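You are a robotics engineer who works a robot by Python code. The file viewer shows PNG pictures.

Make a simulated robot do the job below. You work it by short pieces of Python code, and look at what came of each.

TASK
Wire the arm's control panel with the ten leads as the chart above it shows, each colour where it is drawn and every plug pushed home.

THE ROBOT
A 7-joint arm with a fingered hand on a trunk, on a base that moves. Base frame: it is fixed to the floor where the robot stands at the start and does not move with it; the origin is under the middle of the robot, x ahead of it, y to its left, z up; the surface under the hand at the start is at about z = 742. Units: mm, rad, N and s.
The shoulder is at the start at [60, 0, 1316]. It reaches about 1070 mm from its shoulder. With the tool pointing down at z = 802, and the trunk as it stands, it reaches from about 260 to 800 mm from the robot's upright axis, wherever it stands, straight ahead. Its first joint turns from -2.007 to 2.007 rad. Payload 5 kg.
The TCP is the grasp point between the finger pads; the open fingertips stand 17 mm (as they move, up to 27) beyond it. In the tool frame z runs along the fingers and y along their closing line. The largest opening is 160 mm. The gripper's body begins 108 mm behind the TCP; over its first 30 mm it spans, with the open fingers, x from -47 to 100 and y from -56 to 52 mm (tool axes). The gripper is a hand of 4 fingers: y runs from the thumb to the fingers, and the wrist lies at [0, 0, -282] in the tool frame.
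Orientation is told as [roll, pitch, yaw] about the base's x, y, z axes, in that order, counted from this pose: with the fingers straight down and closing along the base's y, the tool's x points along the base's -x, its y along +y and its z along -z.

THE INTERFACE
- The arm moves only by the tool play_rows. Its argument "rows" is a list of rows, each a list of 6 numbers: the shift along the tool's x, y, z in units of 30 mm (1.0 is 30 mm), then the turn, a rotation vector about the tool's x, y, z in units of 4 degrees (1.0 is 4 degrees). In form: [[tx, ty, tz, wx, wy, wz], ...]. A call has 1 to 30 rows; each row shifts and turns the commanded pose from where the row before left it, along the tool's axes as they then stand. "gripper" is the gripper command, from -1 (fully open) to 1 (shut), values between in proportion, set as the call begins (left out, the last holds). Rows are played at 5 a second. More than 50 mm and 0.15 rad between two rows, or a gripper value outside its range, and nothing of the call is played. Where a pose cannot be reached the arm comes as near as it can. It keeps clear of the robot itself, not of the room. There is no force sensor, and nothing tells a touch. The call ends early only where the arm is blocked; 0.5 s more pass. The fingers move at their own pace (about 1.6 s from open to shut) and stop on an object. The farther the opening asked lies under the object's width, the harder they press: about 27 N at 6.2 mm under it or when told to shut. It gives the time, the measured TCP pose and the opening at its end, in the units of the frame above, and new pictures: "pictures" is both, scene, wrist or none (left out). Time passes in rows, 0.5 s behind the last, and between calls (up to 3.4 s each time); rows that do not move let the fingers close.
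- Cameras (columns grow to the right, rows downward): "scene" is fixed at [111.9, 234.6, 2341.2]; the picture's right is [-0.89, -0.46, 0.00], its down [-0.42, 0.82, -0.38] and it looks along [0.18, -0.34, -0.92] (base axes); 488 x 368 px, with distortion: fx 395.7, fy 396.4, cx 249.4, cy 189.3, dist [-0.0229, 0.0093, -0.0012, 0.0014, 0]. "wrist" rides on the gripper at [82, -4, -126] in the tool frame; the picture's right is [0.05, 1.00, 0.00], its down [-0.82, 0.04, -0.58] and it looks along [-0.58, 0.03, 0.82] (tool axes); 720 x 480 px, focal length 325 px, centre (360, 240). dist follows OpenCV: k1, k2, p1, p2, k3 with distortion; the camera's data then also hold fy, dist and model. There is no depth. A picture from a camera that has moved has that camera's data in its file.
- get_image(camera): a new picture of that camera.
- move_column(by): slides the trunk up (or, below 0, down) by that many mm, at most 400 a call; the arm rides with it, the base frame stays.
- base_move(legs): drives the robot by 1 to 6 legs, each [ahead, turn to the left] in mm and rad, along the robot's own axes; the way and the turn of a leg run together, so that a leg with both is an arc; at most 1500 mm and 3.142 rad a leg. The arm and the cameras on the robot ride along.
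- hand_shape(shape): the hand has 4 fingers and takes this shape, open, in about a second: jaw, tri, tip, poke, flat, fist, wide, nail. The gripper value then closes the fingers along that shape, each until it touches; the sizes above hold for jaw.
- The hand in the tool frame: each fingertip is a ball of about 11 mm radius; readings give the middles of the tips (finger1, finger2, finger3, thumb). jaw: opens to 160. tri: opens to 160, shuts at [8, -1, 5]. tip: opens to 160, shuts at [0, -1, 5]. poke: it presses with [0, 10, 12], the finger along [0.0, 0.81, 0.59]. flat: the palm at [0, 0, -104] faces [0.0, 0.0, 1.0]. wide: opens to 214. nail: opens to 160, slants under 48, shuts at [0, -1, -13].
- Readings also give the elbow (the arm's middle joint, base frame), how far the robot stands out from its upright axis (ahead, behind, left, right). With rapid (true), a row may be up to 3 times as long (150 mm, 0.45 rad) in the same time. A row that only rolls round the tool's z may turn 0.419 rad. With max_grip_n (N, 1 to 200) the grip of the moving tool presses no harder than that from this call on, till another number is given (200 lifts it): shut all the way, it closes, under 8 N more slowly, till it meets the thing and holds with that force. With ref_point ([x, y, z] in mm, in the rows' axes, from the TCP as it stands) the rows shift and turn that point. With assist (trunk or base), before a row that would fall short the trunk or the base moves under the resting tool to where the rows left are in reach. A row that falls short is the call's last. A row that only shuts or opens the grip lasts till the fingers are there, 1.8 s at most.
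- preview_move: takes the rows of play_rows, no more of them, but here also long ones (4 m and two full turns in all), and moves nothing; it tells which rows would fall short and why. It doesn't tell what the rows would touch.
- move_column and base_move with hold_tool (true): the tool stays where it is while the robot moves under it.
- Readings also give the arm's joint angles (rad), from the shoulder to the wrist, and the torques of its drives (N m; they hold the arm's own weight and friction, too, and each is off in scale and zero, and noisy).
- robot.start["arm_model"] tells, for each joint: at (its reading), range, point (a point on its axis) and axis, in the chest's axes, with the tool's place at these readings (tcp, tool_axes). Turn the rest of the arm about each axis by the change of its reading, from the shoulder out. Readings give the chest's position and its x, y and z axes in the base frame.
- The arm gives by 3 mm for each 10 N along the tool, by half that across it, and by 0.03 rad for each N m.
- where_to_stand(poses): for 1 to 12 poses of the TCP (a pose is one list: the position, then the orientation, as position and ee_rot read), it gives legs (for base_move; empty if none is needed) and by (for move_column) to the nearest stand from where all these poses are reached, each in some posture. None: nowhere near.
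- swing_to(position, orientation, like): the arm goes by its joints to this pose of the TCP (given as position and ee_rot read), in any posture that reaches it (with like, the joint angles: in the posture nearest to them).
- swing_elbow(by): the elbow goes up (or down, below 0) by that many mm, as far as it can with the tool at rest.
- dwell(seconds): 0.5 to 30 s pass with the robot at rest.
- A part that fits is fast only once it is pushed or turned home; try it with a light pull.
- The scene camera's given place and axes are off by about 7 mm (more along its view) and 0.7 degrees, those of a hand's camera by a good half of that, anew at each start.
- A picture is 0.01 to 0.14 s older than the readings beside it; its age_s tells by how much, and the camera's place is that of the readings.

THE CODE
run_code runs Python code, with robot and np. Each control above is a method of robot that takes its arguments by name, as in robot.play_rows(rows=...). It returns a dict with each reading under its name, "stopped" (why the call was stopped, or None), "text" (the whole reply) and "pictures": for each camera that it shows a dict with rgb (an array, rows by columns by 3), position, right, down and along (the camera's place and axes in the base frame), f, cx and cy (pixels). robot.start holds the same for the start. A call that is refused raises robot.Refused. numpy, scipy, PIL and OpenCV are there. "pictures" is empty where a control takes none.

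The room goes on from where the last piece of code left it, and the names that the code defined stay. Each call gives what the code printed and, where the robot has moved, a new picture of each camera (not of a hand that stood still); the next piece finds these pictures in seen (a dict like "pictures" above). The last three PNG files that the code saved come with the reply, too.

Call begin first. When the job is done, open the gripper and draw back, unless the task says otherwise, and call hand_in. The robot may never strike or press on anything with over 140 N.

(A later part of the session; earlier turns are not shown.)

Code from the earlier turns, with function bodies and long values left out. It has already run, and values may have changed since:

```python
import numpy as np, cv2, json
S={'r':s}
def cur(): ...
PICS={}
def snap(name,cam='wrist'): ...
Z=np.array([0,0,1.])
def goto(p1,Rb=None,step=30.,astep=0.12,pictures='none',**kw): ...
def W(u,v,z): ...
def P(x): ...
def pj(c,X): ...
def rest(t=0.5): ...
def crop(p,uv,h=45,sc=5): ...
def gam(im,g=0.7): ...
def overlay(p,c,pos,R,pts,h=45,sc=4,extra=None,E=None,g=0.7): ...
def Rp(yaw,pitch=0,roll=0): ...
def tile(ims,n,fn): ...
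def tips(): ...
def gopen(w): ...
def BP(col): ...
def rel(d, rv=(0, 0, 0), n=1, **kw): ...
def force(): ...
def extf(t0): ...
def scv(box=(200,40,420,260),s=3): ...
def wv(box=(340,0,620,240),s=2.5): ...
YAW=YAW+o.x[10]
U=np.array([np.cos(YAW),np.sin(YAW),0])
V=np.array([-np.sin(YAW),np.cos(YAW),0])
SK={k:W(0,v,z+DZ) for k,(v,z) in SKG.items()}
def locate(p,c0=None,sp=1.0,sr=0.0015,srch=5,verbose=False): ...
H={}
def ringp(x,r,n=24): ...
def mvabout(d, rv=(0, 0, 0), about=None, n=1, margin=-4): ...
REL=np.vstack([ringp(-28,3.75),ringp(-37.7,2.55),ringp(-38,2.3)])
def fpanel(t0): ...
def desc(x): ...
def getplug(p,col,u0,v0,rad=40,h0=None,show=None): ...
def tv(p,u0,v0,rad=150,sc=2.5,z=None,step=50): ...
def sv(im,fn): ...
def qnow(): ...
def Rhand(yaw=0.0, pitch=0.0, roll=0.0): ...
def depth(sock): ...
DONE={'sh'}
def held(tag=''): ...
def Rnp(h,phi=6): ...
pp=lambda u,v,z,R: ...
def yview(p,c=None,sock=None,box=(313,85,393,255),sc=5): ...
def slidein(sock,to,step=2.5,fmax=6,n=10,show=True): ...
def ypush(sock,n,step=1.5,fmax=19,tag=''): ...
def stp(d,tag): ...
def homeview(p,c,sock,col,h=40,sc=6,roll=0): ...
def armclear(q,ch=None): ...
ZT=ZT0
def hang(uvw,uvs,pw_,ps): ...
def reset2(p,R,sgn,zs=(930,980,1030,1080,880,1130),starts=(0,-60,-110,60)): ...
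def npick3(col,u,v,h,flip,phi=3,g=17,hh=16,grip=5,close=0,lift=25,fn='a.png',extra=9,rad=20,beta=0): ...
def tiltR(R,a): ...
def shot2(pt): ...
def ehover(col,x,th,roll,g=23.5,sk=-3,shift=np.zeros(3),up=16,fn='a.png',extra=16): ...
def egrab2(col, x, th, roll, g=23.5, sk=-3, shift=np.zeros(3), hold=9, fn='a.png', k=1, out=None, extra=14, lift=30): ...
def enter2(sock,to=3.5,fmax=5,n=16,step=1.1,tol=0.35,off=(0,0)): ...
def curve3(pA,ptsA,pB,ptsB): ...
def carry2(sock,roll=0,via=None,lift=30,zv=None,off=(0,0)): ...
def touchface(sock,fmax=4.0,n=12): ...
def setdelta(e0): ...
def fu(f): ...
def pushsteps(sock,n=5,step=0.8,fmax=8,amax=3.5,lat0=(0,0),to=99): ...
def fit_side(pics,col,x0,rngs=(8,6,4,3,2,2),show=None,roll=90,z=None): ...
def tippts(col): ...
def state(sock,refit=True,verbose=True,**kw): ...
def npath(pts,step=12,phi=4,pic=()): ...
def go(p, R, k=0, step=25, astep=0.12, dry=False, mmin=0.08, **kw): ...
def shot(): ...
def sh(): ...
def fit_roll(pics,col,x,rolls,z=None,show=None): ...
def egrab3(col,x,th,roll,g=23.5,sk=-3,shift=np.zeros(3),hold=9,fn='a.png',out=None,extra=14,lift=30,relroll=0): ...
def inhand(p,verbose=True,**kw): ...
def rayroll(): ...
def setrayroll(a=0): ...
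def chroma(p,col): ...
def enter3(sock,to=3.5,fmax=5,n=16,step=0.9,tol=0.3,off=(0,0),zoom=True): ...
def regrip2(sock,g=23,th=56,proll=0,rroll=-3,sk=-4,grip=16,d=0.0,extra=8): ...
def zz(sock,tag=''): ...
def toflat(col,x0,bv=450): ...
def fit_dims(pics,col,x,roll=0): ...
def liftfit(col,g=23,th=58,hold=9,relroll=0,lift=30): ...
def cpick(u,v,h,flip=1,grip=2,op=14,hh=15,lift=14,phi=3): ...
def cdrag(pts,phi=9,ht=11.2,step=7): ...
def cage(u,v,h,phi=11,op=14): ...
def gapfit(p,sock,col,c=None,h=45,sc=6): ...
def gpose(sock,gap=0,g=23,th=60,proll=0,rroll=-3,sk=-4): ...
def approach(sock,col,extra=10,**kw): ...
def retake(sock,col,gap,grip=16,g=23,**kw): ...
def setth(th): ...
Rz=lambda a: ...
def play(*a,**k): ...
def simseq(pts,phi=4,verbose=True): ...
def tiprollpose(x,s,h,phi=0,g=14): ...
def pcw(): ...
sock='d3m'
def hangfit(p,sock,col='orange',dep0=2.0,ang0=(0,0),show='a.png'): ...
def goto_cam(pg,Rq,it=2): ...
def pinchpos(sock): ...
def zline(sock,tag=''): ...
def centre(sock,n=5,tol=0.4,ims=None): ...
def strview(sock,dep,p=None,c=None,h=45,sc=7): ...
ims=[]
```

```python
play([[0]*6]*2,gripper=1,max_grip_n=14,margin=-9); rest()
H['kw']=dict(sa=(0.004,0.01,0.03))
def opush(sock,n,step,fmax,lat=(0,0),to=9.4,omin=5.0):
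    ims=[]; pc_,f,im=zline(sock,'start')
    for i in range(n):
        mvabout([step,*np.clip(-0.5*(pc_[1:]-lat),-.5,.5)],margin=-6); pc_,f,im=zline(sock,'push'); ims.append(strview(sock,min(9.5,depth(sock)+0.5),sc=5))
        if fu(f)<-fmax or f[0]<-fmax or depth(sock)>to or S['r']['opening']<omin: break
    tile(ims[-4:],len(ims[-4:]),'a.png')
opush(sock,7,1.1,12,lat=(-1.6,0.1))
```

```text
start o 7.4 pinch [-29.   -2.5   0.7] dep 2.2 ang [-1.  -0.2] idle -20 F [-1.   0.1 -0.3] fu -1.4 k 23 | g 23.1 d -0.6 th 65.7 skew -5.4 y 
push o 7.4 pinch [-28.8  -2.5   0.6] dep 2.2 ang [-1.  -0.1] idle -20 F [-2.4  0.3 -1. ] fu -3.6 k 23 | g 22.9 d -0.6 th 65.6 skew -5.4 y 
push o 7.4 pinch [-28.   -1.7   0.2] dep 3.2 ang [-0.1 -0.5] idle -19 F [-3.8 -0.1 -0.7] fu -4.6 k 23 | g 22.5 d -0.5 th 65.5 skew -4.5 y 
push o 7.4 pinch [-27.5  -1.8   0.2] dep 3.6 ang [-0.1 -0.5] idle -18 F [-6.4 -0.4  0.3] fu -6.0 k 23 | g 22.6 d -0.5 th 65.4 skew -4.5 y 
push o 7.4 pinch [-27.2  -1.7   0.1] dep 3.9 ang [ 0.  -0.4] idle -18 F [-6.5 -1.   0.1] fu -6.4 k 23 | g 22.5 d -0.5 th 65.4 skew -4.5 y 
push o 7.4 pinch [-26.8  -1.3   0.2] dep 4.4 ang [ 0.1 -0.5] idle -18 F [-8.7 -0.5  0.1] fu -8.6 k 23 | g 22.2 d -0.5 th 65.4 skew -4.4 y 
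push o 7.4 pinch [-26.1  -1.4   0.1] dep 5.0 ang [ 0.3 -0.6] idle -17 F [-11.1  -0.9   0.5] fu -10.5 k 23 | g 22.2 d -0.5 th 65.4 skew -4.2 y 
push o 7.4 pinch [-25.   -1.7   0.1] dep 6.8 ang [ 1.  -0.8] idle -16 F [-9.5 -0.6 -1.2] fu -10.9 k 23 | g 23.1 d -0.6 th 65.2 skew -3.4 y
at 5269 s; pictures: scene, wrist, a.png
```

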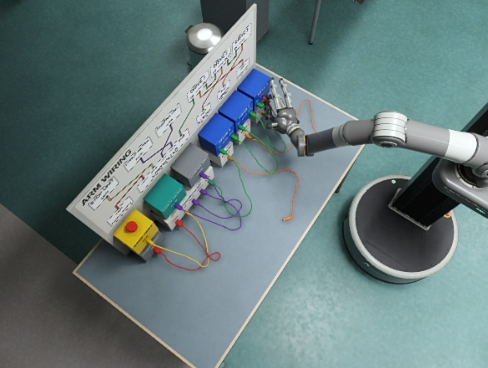

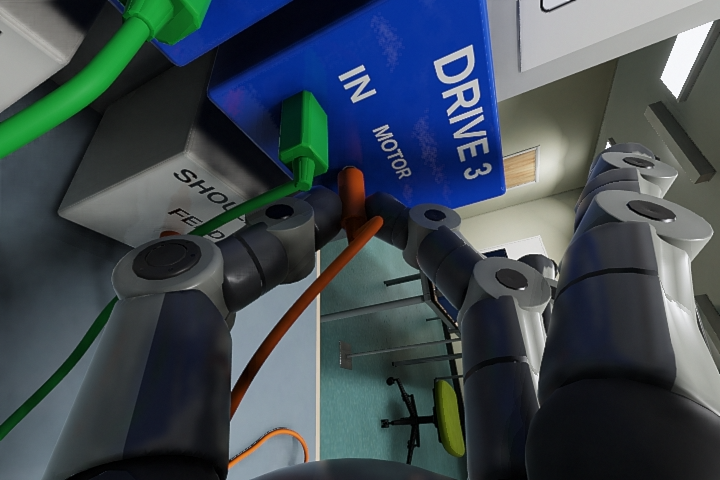

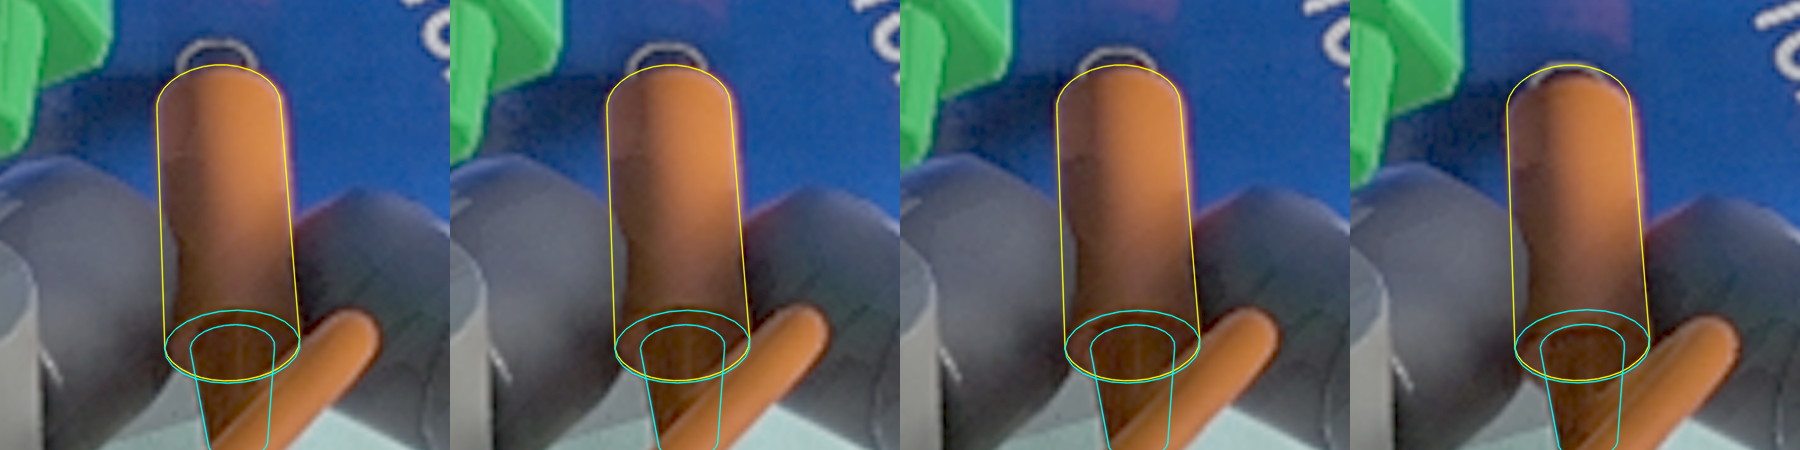

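```python
opush(sock,8,1.1,19,lat=(-1.6,0.1),to=11)
```

```text
start o 7.4 pinch [-24.9  -1.4   0.4] dep 7.1 ang [ 0.3 -0.4] idle -16 F [-9.5 -0.6 -1.2] fu -10.9 k 23 | g 22.9 d -0.6 th 65.2 skew -4.2 y 
push o 7.4 pinch [-22.8  -1.8   0.2] dep 8.1 ang [-0.2 -0.2] idle -14 F [-8.9 -0.2 -0.4] fu -9.4 k 23 | g 22.3 d -0.5 th 65.1 skew -4.7 y 
push o 7.4 pinch [-22.2  -1.8   0.1] dep 8.7 ang [-0.  -0.2] idle -13 F [-9.7 -0.4  0.5] fu -9.1 k 22 | g 22.3 d -0.5 th 65.0 skew -4.6 y 
push o 7.4 pinch [-21.4  -1.6   0.1] dep 9.5 ang [ 0.2 -0.3] idle -12 F [-9.1 -0.8  0.1] fu -9.0 k 22 | g 22.2 d -0.5 th 65.0 skew -4.4 y 
push o 7.4 pinch [-21.6  -1.4  -0.1] dep 9.6 ang [ 0.4 -0.3] idle -12 F [-10.3  -1.5  -1. ] fu -11.5 k 22 | g 22.3 d -0.5 th 64.9 skew -4.2 y 
push o 7.5 pinch [-21.5  -1.5  -0.2] dep 9.6 ang [ 0.3 -0.1] idle -12 F [-12.3  -1.   -2. ] fu -14.7 k 22 | g 22.2 d -0.5 th 64.8 skew -4.4 y 
push o 7.6 pinch [-21.2  -1.5  -0.1] dep 9.6 ang [ 0.3 -0.1] idle -11 F [-18.8  -0.9  -0.2] fu -19.0 k 22 | g 22.0 d -0.5 th 64.7 skew -4.3 y 
push o 7.7 pinch [-20.3  -2.    0.2] dep 9.6 ang [ 0.3 -0. ] idle -11 F [-18.9  -1.9  -0.2] fu -19.1 k 22 | g 21.4 d -0.4 th 64.6 skew -4.3 y
at 5272 s; pictures: scene, wrist, a.png
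```

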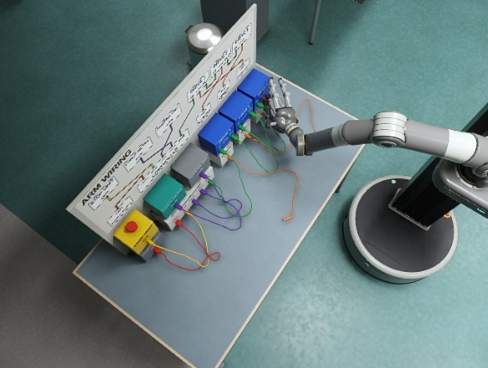

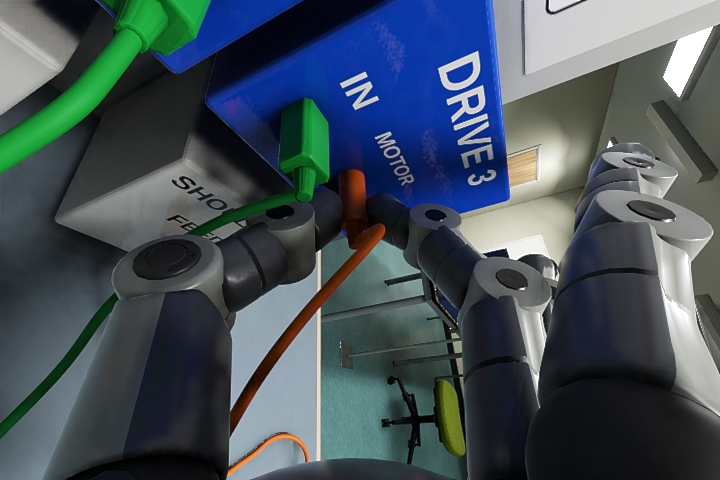

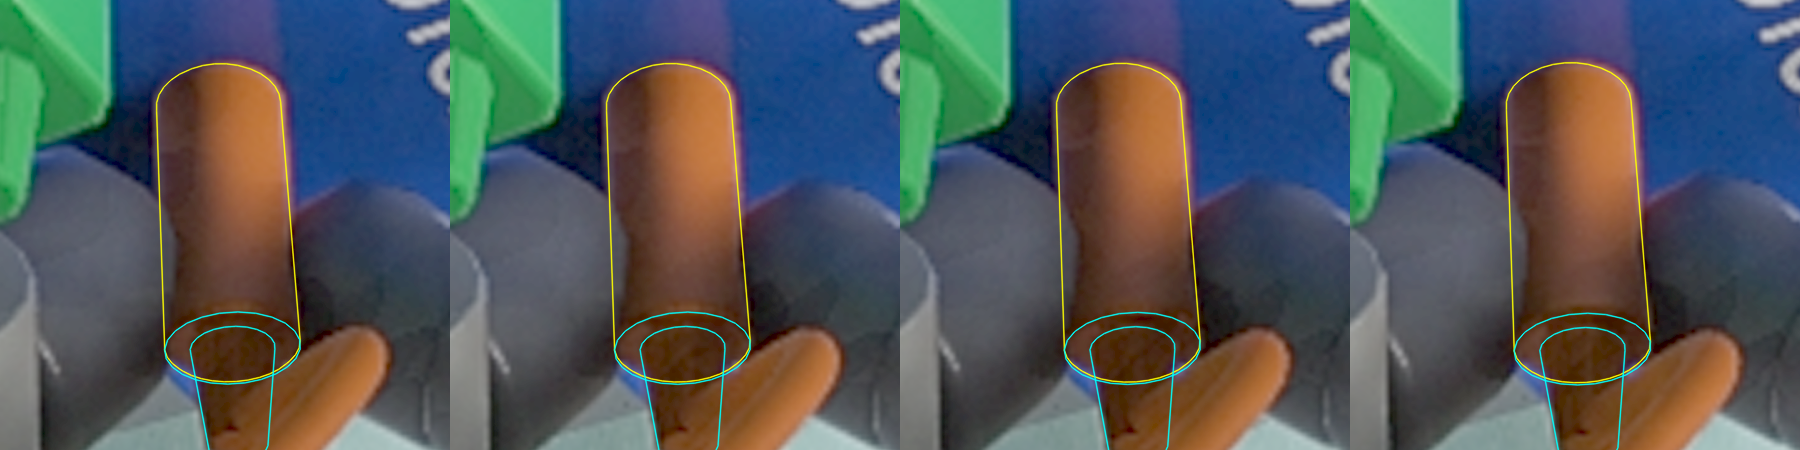

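```python
def ofinish(sock,opening=28):
    def mv(d,tag): mvabout([d,0,0],margin=-8); return zline(sock,tag)[1]
    f=fpanel(H['t0']); d0=depth(sock); f=mv(0.4*f[0],'ease')
    for i in range(6):
        f=mv(-1.2,'pull')
        if f[0]>3.0 or depth(sock)<d0-1.0: break
    d1=depth(sock)
    for i in range(6):
        f=mv(2.0,'re')
        if f[0]<-13: break
    d2=depth(sock); f=mv(0.35*f[0],'ease'); print('home %.1f, under pull %.1f, again %.1f'%(d0,d1,d2))
    play([[0]*6]*2,gripper=gopen(opening),margin=-8)
ofinish(sock); DONE.add(sock); ims=[wv((100,0,580,480),1)]
t0=force()[1]
for d_ in (-U*14,-U*20+V*4+Z*6):
    goto(cur()[0]+d_,cur()[1],5,margin=-8); rest(); snap('q'); ims.append(wv((100,0,580,480),1)); print(extf(t0).round(1))
tile(ims,3,'a.png')
```

```text
ease o 7.2 pinch [-20.7  -2.1  -0. ] dep 9.7 ang [0.2 0.3] idle -11 F [ 1.3 -0.2 -3.9] fu -3.4 k 22 | g 21.9 d -0.5 th 64.5 skew -4.5 y 
pull o 6.7 pinch [-21.   -2.1   0.1] dep 9.7 ang [0.3 0.4] idle -12 F [-1.8 -0.2  0. ] fu -1.8 k 22 | g 22.1 d -0.5 th 64.4 skew -4.5 y 
pull o 6.7 pinch [-21.1  -2.1   0.1] dep 9.7 ang [0.3 0.5] idle -12 F [ 6.2 -0.6 -2.1] fu 3.7 k 22 | g 22.2 d -0.5 th 64.4 skew -4.6 y 
re o 6.6 pinch [-21.2  -2.    0. ] dep 9.7 ang [0.3 0.4] idle -12 F [-1.5 -0.   0.4] fu -1.0 k 22 | g 22.3 d -0.5 th 64.4 skew -4.5 y 
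re o 6.6 pinch [-20.8  -1.9  -0.3] dep 9.7 ang [0.6 0.2] idle -12 F [-3.3  0.  -1.4] fu -5.0 k 22 | g 21.9 d -0.5 th 64.4 skew -4.2 y 
re o 6.7 pinch [-20.5  -1.9  -0.2] dep 9.7 ang [0.5 0.3] idle -11 F [-10.5  -0.6   0. ] fu -10.5 k 22 | g 21.6 d -0.4 th 64.3 skew -4.3 y 
re o 6.7 pinch [-20.7  -1.6  -0.3] dep 9.7 ang [0.6 0.2] idle -11 F [-10.1  -1.3  -1.1] fu -11.4 k 22 | g 21.7 d -0.4 th 64.3 skew -4.1 y 
re o 7.3 pinch [-20.   -2.   -0.2] dep 9.7 ang [0.5 0.3] idle -10 F [-16.3  -2.2   0.8] fu -15.3 k 22 | g 21.2 d -0.4 th 64.2 skew -4.3 y 
ease o 7.0 pinch [-20.8  -1.9  -0.2] dep 9.7 ang [0.6 0.5] idle -11 F [-6.  -0.4  0.2] fu -5.8 k 22 | g 21.8 d -0.5 th 64.2 skew -4.2 y 
home 9.6, under pull 9.7, again 9.7
[-0.6  0.1  0.4]
[-0.4  0.4  1.9]
at 5281 s; pictures: scene, wrist, a.png
```

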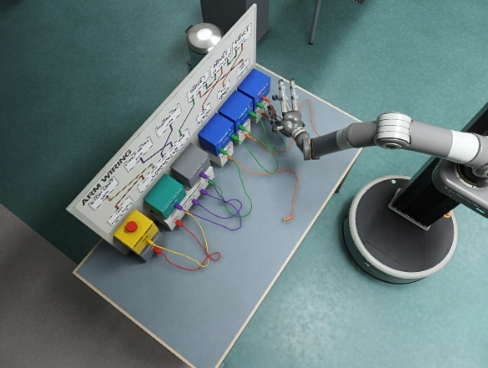

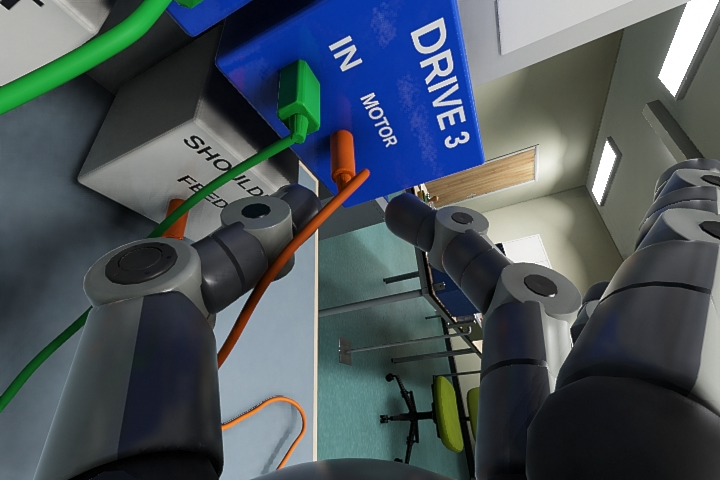

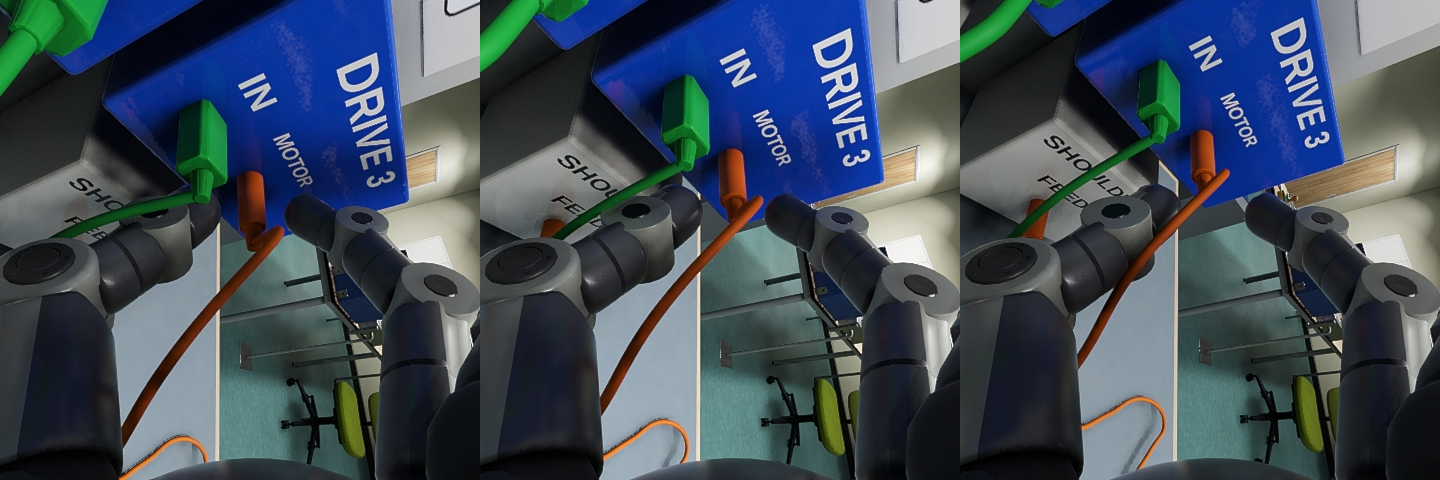

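```python
play([[0]*6]*2,gripper=gopen(75),margin=-8); ims=[]; t0=force()[1]; snap('q'); ims.append(wv((60,0,540,480),1))
for i in range(3):
    goto(cur()[0]-cur()[1][:,2]*25,cur()[1],7,margin=-8); rest(); snap('q'); ims.append(wv((60,0,540,480),1)); print(extf(t0).round(1))
tile(ims,4,'a.png'); sv(scv((215,70,375,215),6),'b.png')
```

```text
[-1.2 -0.2  1.5]
[-0.9  0.2  2.8]
[-0.2  0.4  3.3]
at 5287 s; pictures: scene, wrist, a.png, b.png
```

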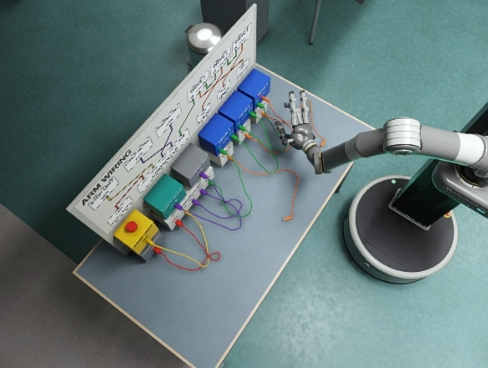

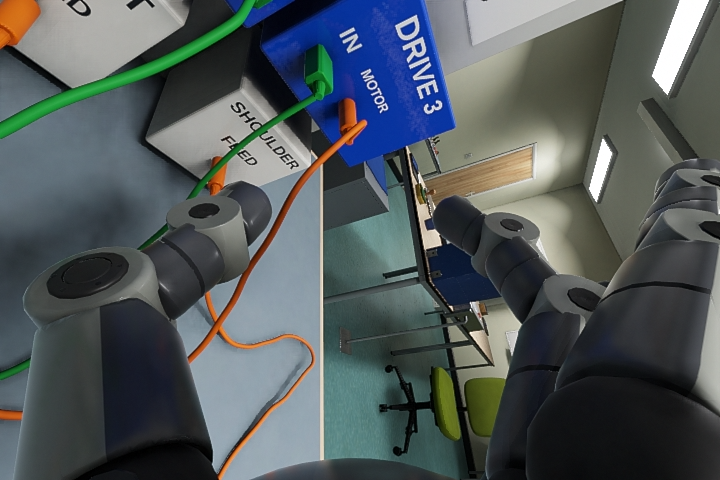

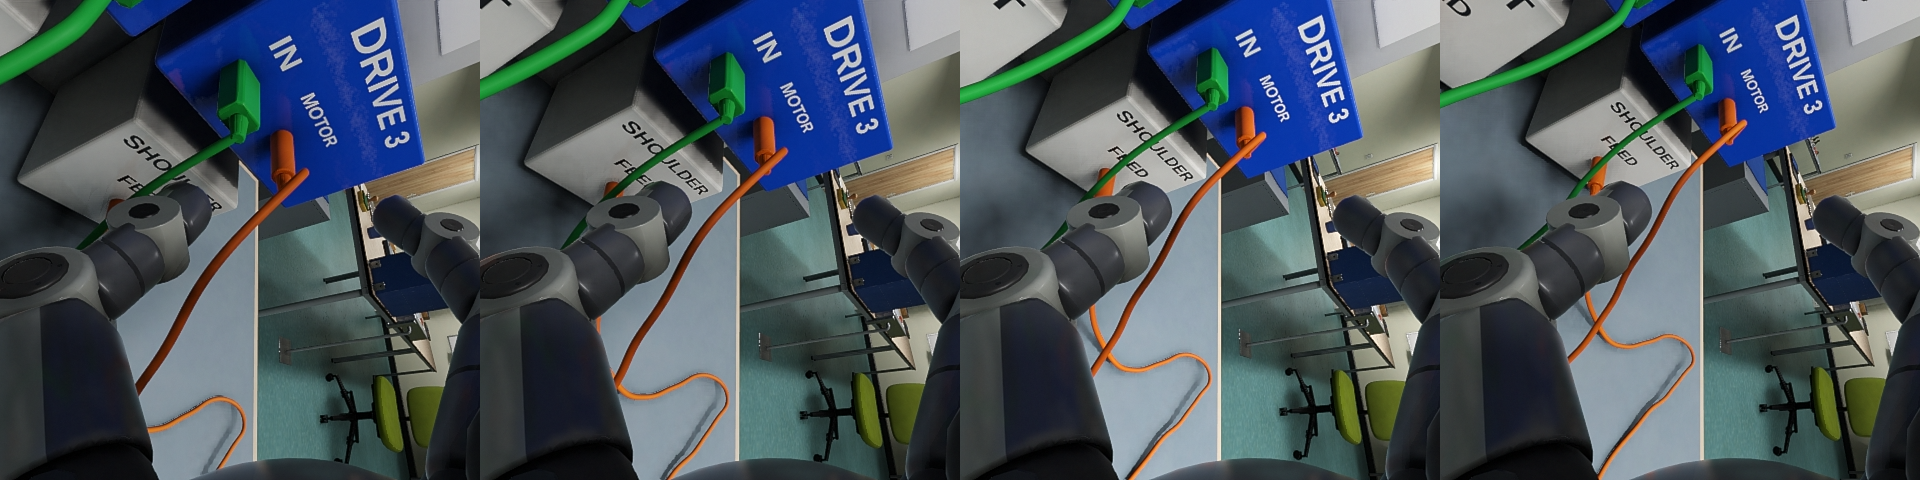

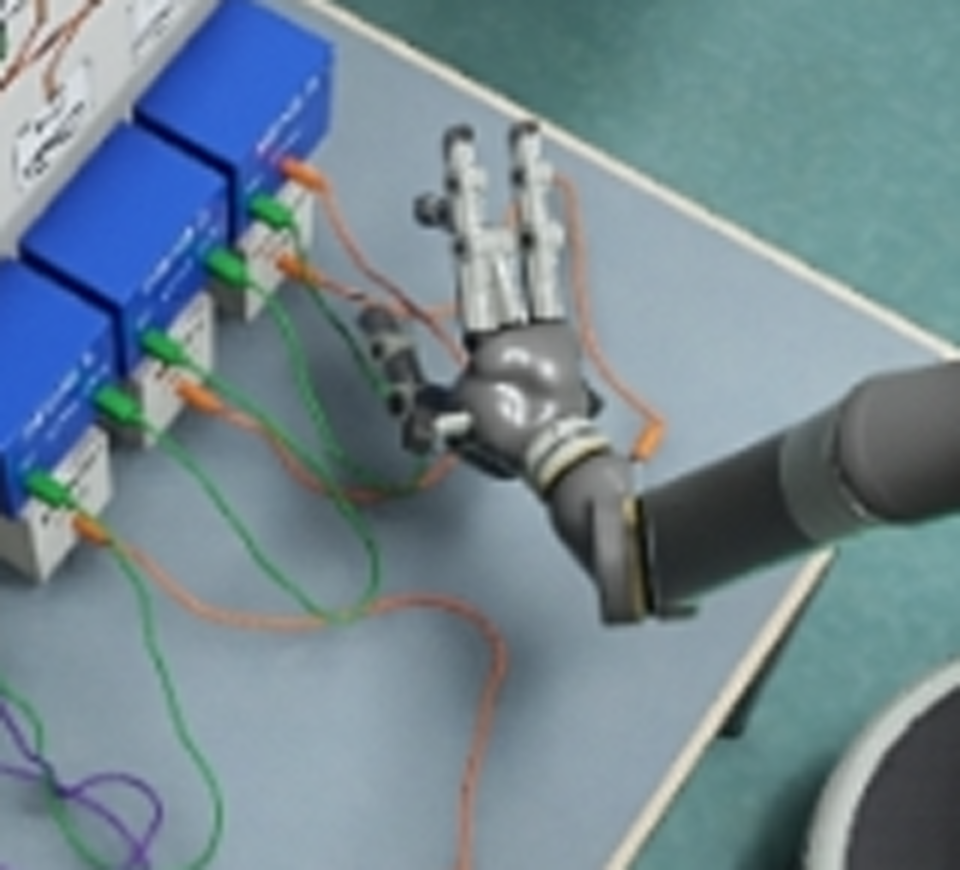

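```python
H['kw']={}
goto(cur()[0]-U*70+Z*90,cur()[1],15); go(W(-260,-330,1020),Rhand(roll=-10),step=20)
p=snap('chk'); c,k=locate(p); print(k)
H['nail']=dict(flip=1,phi=3,beta=0,col='orange',g=17)
Rq=Rnp(55,3); reset2(pp(-350,-80,140,Rq),Rq,+1); print(qnow().round(2))
rest(); p=snap('z'); x=getplug(p,'orange',-340,-65,40,50,show='b.png'); sv(tv(p,-330,-130,130,3.5,step=20),'c.png')
```

```text
39
swung 930 (np.float64(166.0), array([-350., -331.,  919.]), array([-248.,  -54., 1018.]))
pos [231.5, -312.9, 930.0] rot [0.053, 0.001, -2.31] open 74.6 q [0.801, 0.806, -0.058, 1.346, -0.323, 1.143, 1.018] t 5295.4
[ 0.8   0.81 -0.06  1.35 -0.32  1.14  1.02]
plug orange P [-359.46  -51.94  747.7 ] yaw 53.2 pitch,roll [-0. -0.] bias -0.46 n 47 med 0.03
at 5296 s; pictures: scene, wrist, b.png, c.png
```

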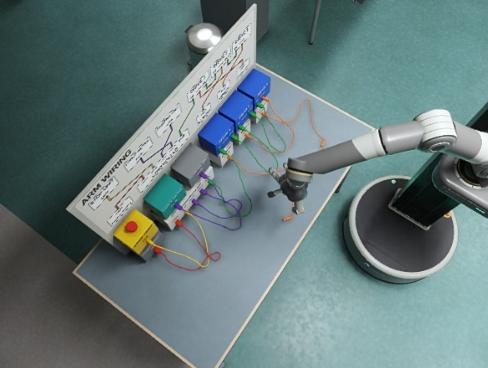

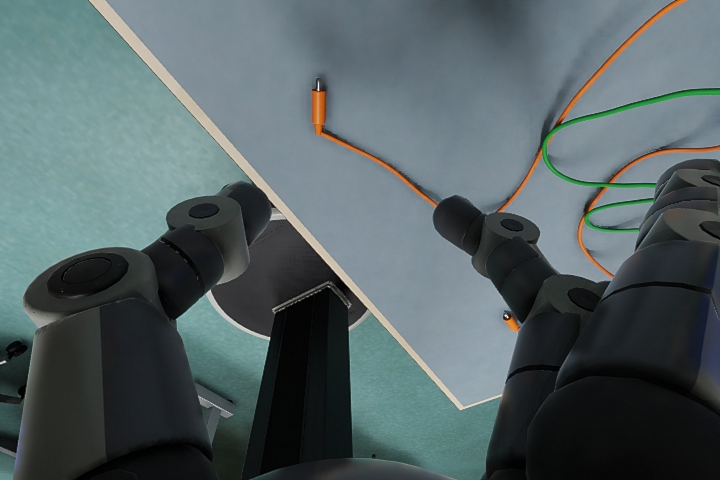

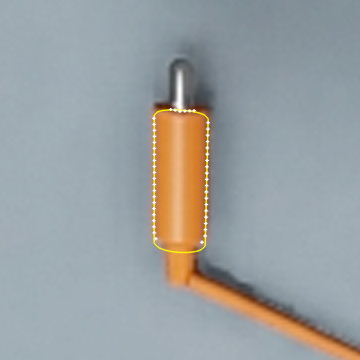

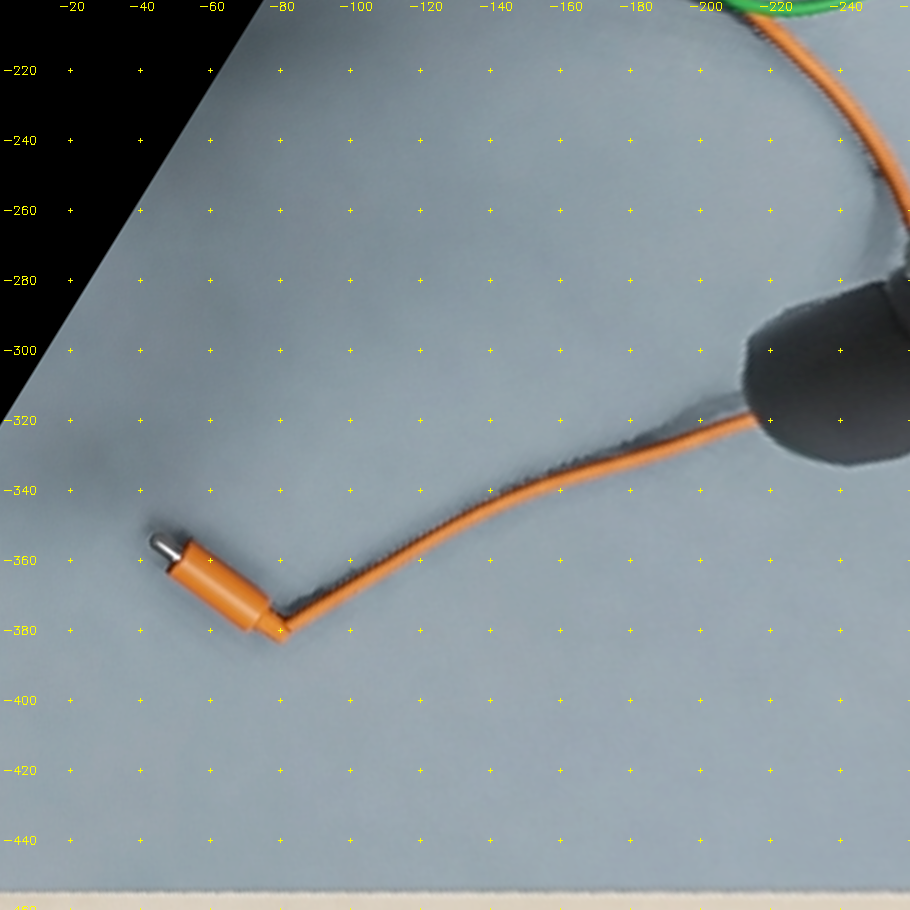

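```python
x=npick3('orange',-359.5,-52,53,1,hh=15.5,g=17,extra=9,lift=14)
if held():
    ims=[]; BX=(190,80,380,317)
    npath([(-420,-95,26,75),(-465,-125,25,88),(-488,-140,25,92),(-461,-118,22,90)],phi=6,pic=(1,2,3))
    tile(ims,3,'b.png'); print(qnow().round(2))
```

```text
plug orange P [-359.09  -49.68  747.7 ] yaw 53.8 pitch,roll [-0.  0.] bias -0.02 n 72 med 0.05
plug orange P [-359.98  -50.25  747.7 ] yaw 53.5 pitch,roll [ 0.01 -0.  ] bias -0.06 n 85 med 0.07
down [24.5 14.8 23.  16. ] [-1.  -1.2  1.7]
held 3.8 [[30.0, 100.4, 0.6], [-0.6, 11.4, -12.6], [-29.9, 106.0, -0.8], [-0.1, -16.7, -13.8]]
 opening 3.8 z 758
 opening 3.8 z 754
 opening 3.8 z 755
 opening 3.8 z 755
 opening 3.8 z 750
[ 0.77  0.89  0.03  1.8  -0.39  0.45  0.93]
at 5315 s; pictures: scene, wrist, a.png, b.png
```

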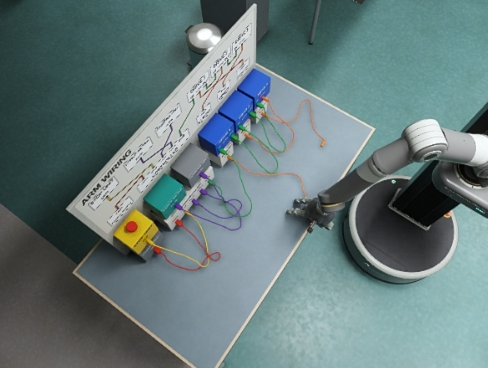

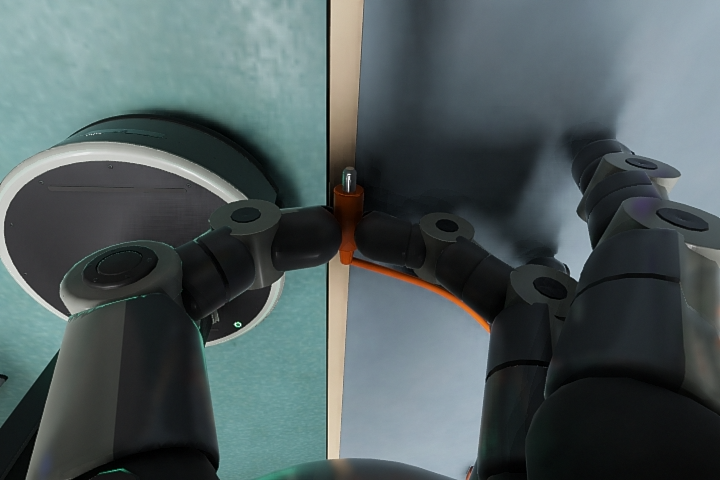

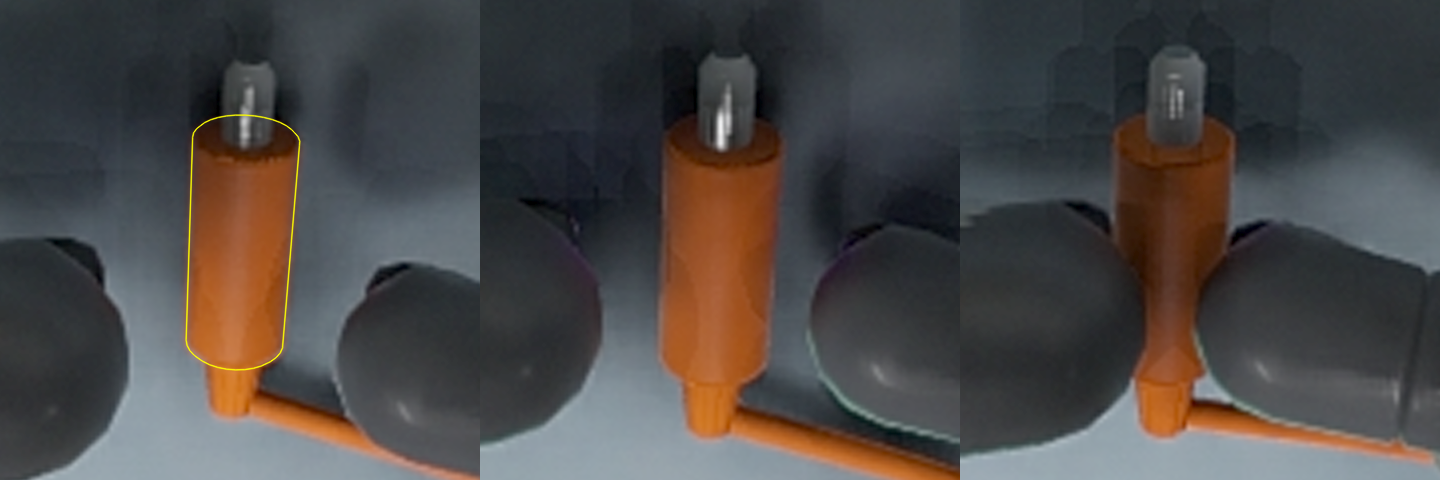

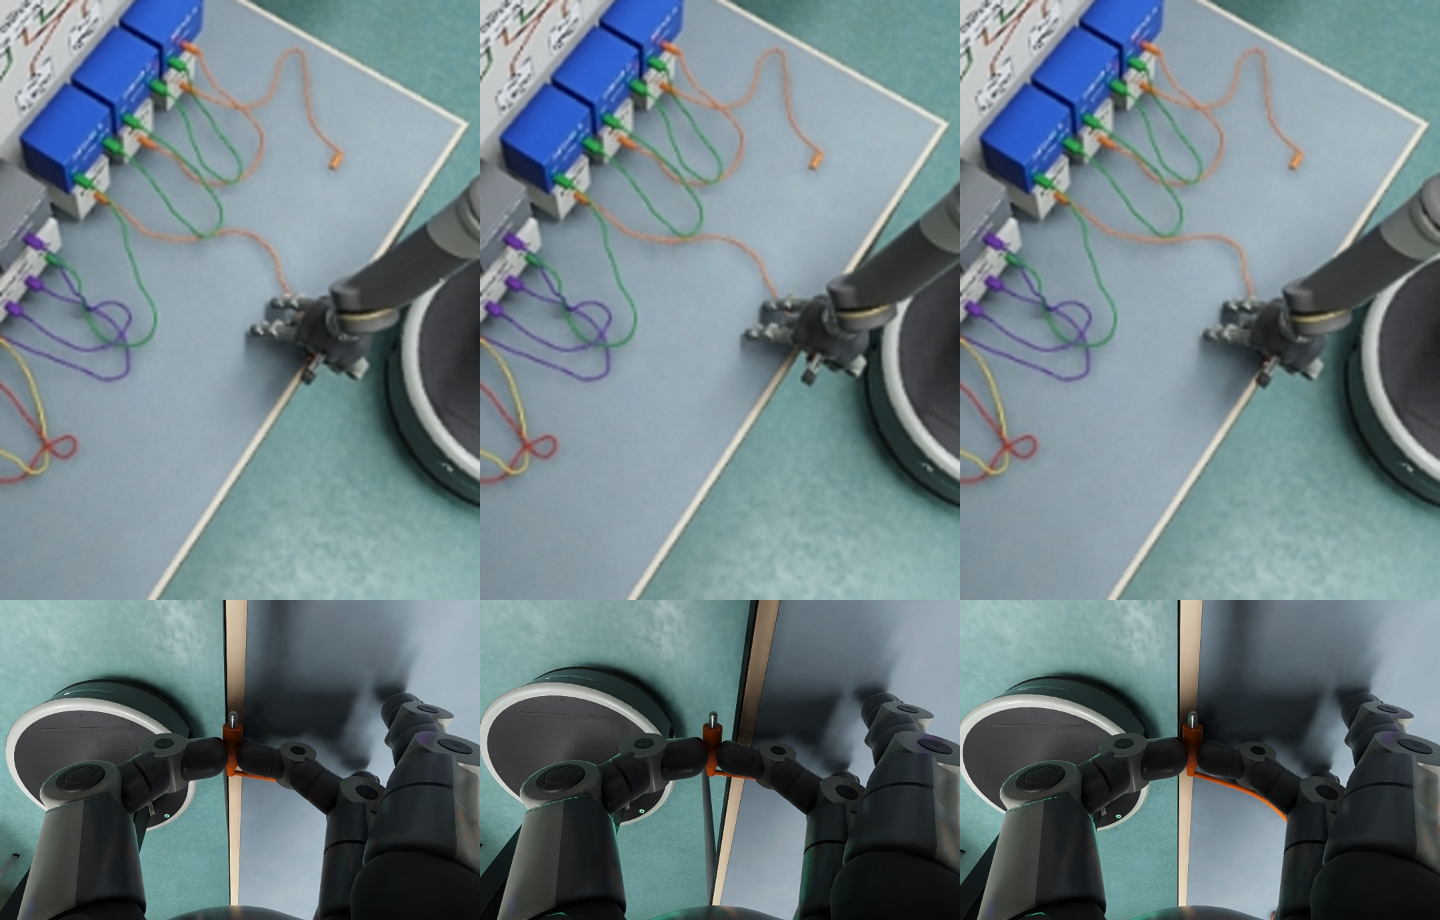

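```python
Rq=Rnp(88,6); goto(pp(-460.5,-118,15.5,Rq),Rq,3); t0=force()[1]; print((tips()[:,2]-ZT).round(1),P(pcw()).round(1))
ims=[]
for w in (9,14,19):
    play([[0]*6]*2,gripper=gopen(w)); ims.append(gam(crop(snap('e3'),(350,215),75,3)))
tile(ims,3,'a.png')
```

```text
[11.  16.7 11.4 15. ] [-465.5 -118.   757.6]
at 5318 s; pictures: scene, wrist, a.png
```

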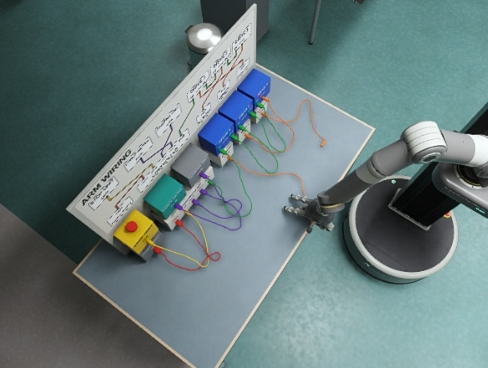

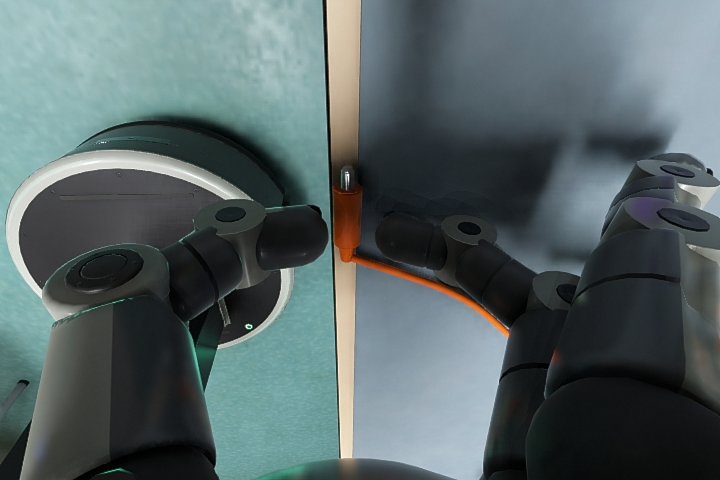

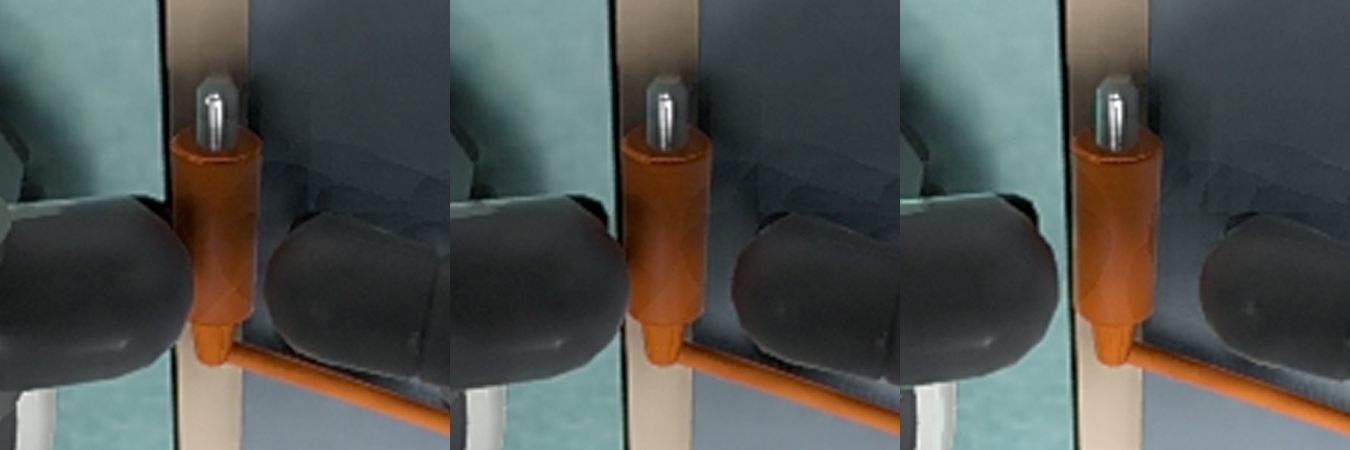

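```python
play([[0]*6]*2,gripper=gopen(26)); goto(cur()[0]+Z*45,cur()[1],10); rest(); p=snap('pl'); xt=getplug(p,'orange',-463,-101,30,88); print(desc(xt))
x,de=toflat('orange',xt,bv=450)
```

```text
plug orange P [-463.11  -97.74  747.7 ] yaw 89.1 pitch,roll [ 0.03 -0.  ] bias -0.11 n 73 med 0.06
(-463.1,-97.7) h89.1
swung 930 (np.float64(129.0), array([-466., -134.,  889.]), array([-369., -117.,  930.]))
pos [110.6, -343.7, 929.7] rot [0.441, 0.977, -1.4] open 159.2 q [1.187, 0.609, 0.024, 2.339, -0.782, -1.084, 1.772] t 5327.5
plug orange P [-464.47 -100.46  747.7 ] yaw 89.5 pitch,roll [0. 0.] bias -0.16 n 68 med 0.09
plug orange P [-464.64 -101.27  747.7 ] yaw 89.8 pitch,roll [ 0.03 -0.  ] bias 1.46 n 82 med 0.22
edge [-470.  -470.  -469.8 -469.8 -469.8] axis at pinch [-464.7 -124.8  747.7] from edge 5.1
at 5335 s; pictures: scene, wrist, a.png
```

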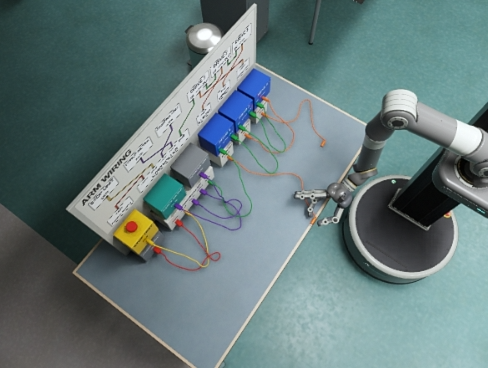

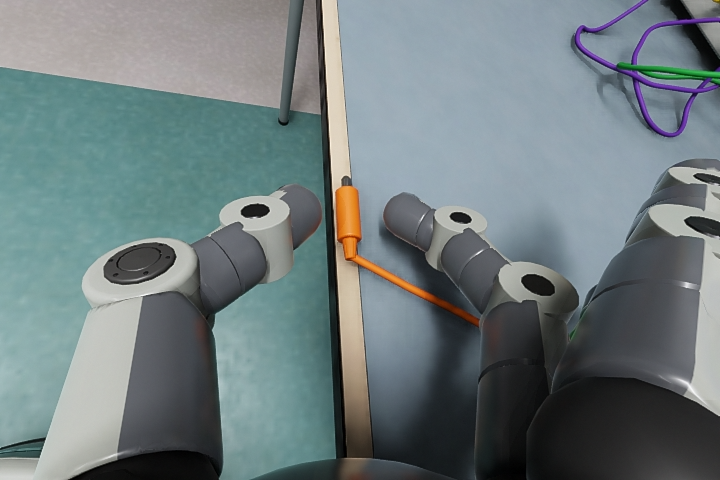

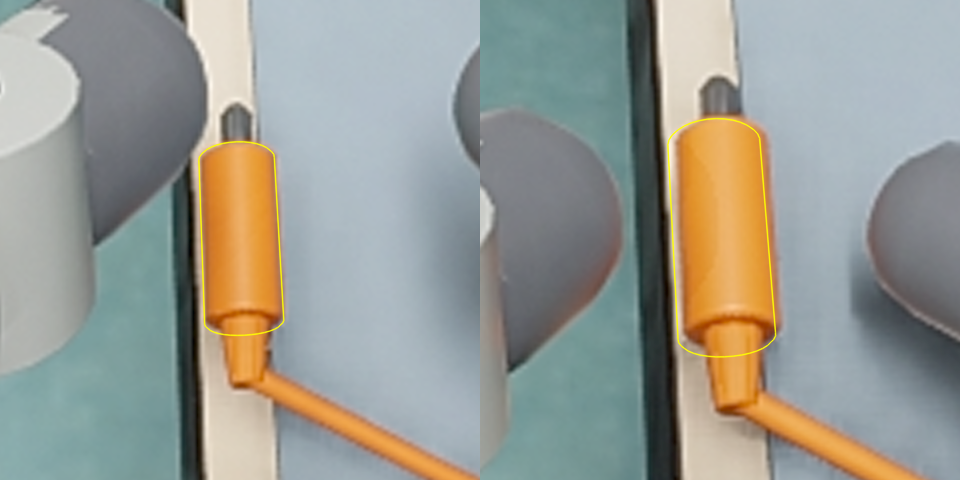

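```python
x[:3]+=U*0.6+0.3*Rp(x[3])[:,0]; H['kw']={}
try: egrab2('orange',x,58,-19,g=23.5,sk=-2,shift=-U*2.0,extra=13,hold=9)
except RuntimeError as e: print(e)
```

```text
tips [85.3 14.2 37.6 -2.1] [ 0.3 -0.5 -0.6] drop 2.3
6.9 [0.3, 14.5, 6.9] [0.6, -17.3, 3.8] [11.6  1.9] [ 1.2  0.1 -0.5]
bad pinch
at 5342 s; pictures: scene, wrist, a.png
```

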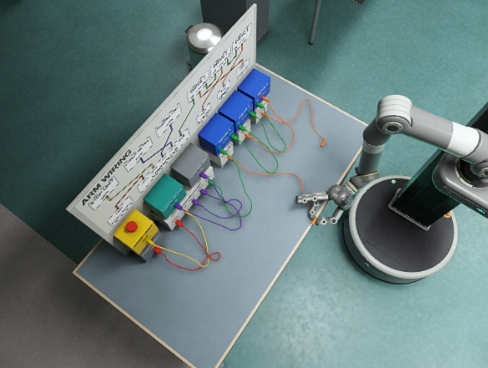

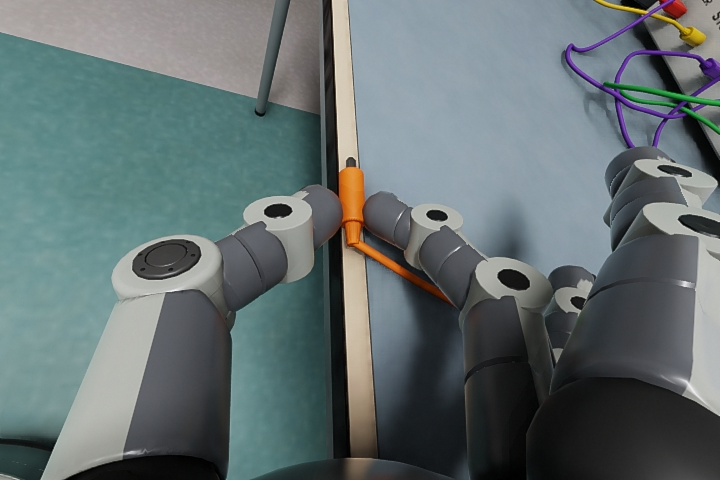

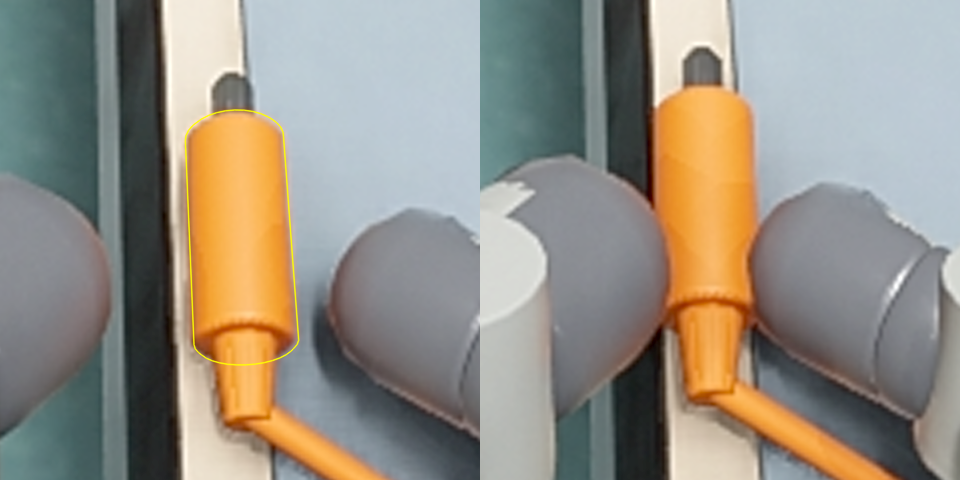

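```python
liftfit('orange',g=24); setrayroll(0); sock='d2m'
rel(Z*50+U*20,n=6)
go(W(-385,-140,900),Rhand(yaw=60),step=15,astep=0.08); rest(); p=snap('h1'); i1=inhand(p)
go(W(-290,-230,990),Rhand(yaw=10),step=15,astep=0.08); rest(); p=snap('h1'); i2=inhand(p); setrayroll(0)
tile([i1,i2],2,'b.png'); print(qnow().round(2),S['r']['opening']); sv(scv((205,80,365,225),6),'c.png')
```

```text
6.8 [[29.9, 98.9, 3.3], [-0.3, 12.4, 5.8], [-30.9, 101.3, 1.0], [-0.5, -16.0, 4.2]]
6.8 [[29.8, 95.2, 5.5], [-0.3, 12.4, 5.8], [-30.2, 94.5, 5.1], [-0.5, -16.0, 4.2]]
[(0.19, np.float64(22.0)), (0.19, np.float64(22.2)), (0.2, np.float64(22.0)), (0.2, np.float64(22.2))]
   in hand: g 22.1 d 0.4 th 61.4 skew -4.1 y -1.7 [111, 72, -0.29, 0.2]
ray roll 2.2 -> -0.0
   in hand: g 22.2 d 0.5 th 61.7 skew -4.2 y -1.8 [112, 72, -0.32, 0.08]
   in hand: g 22.0 d 0.5 th 60.8 skew -4.3 y -1.7 [114, 72, -0.28, 0.08]
ray roll 0.1 -> 0.0
[ 0.98  0.51  0.07  2.26  0.93 -0.9   1.57] 6.8
at 5353 s; pictures: scene, wrist, a.png, b.png, c.png
```

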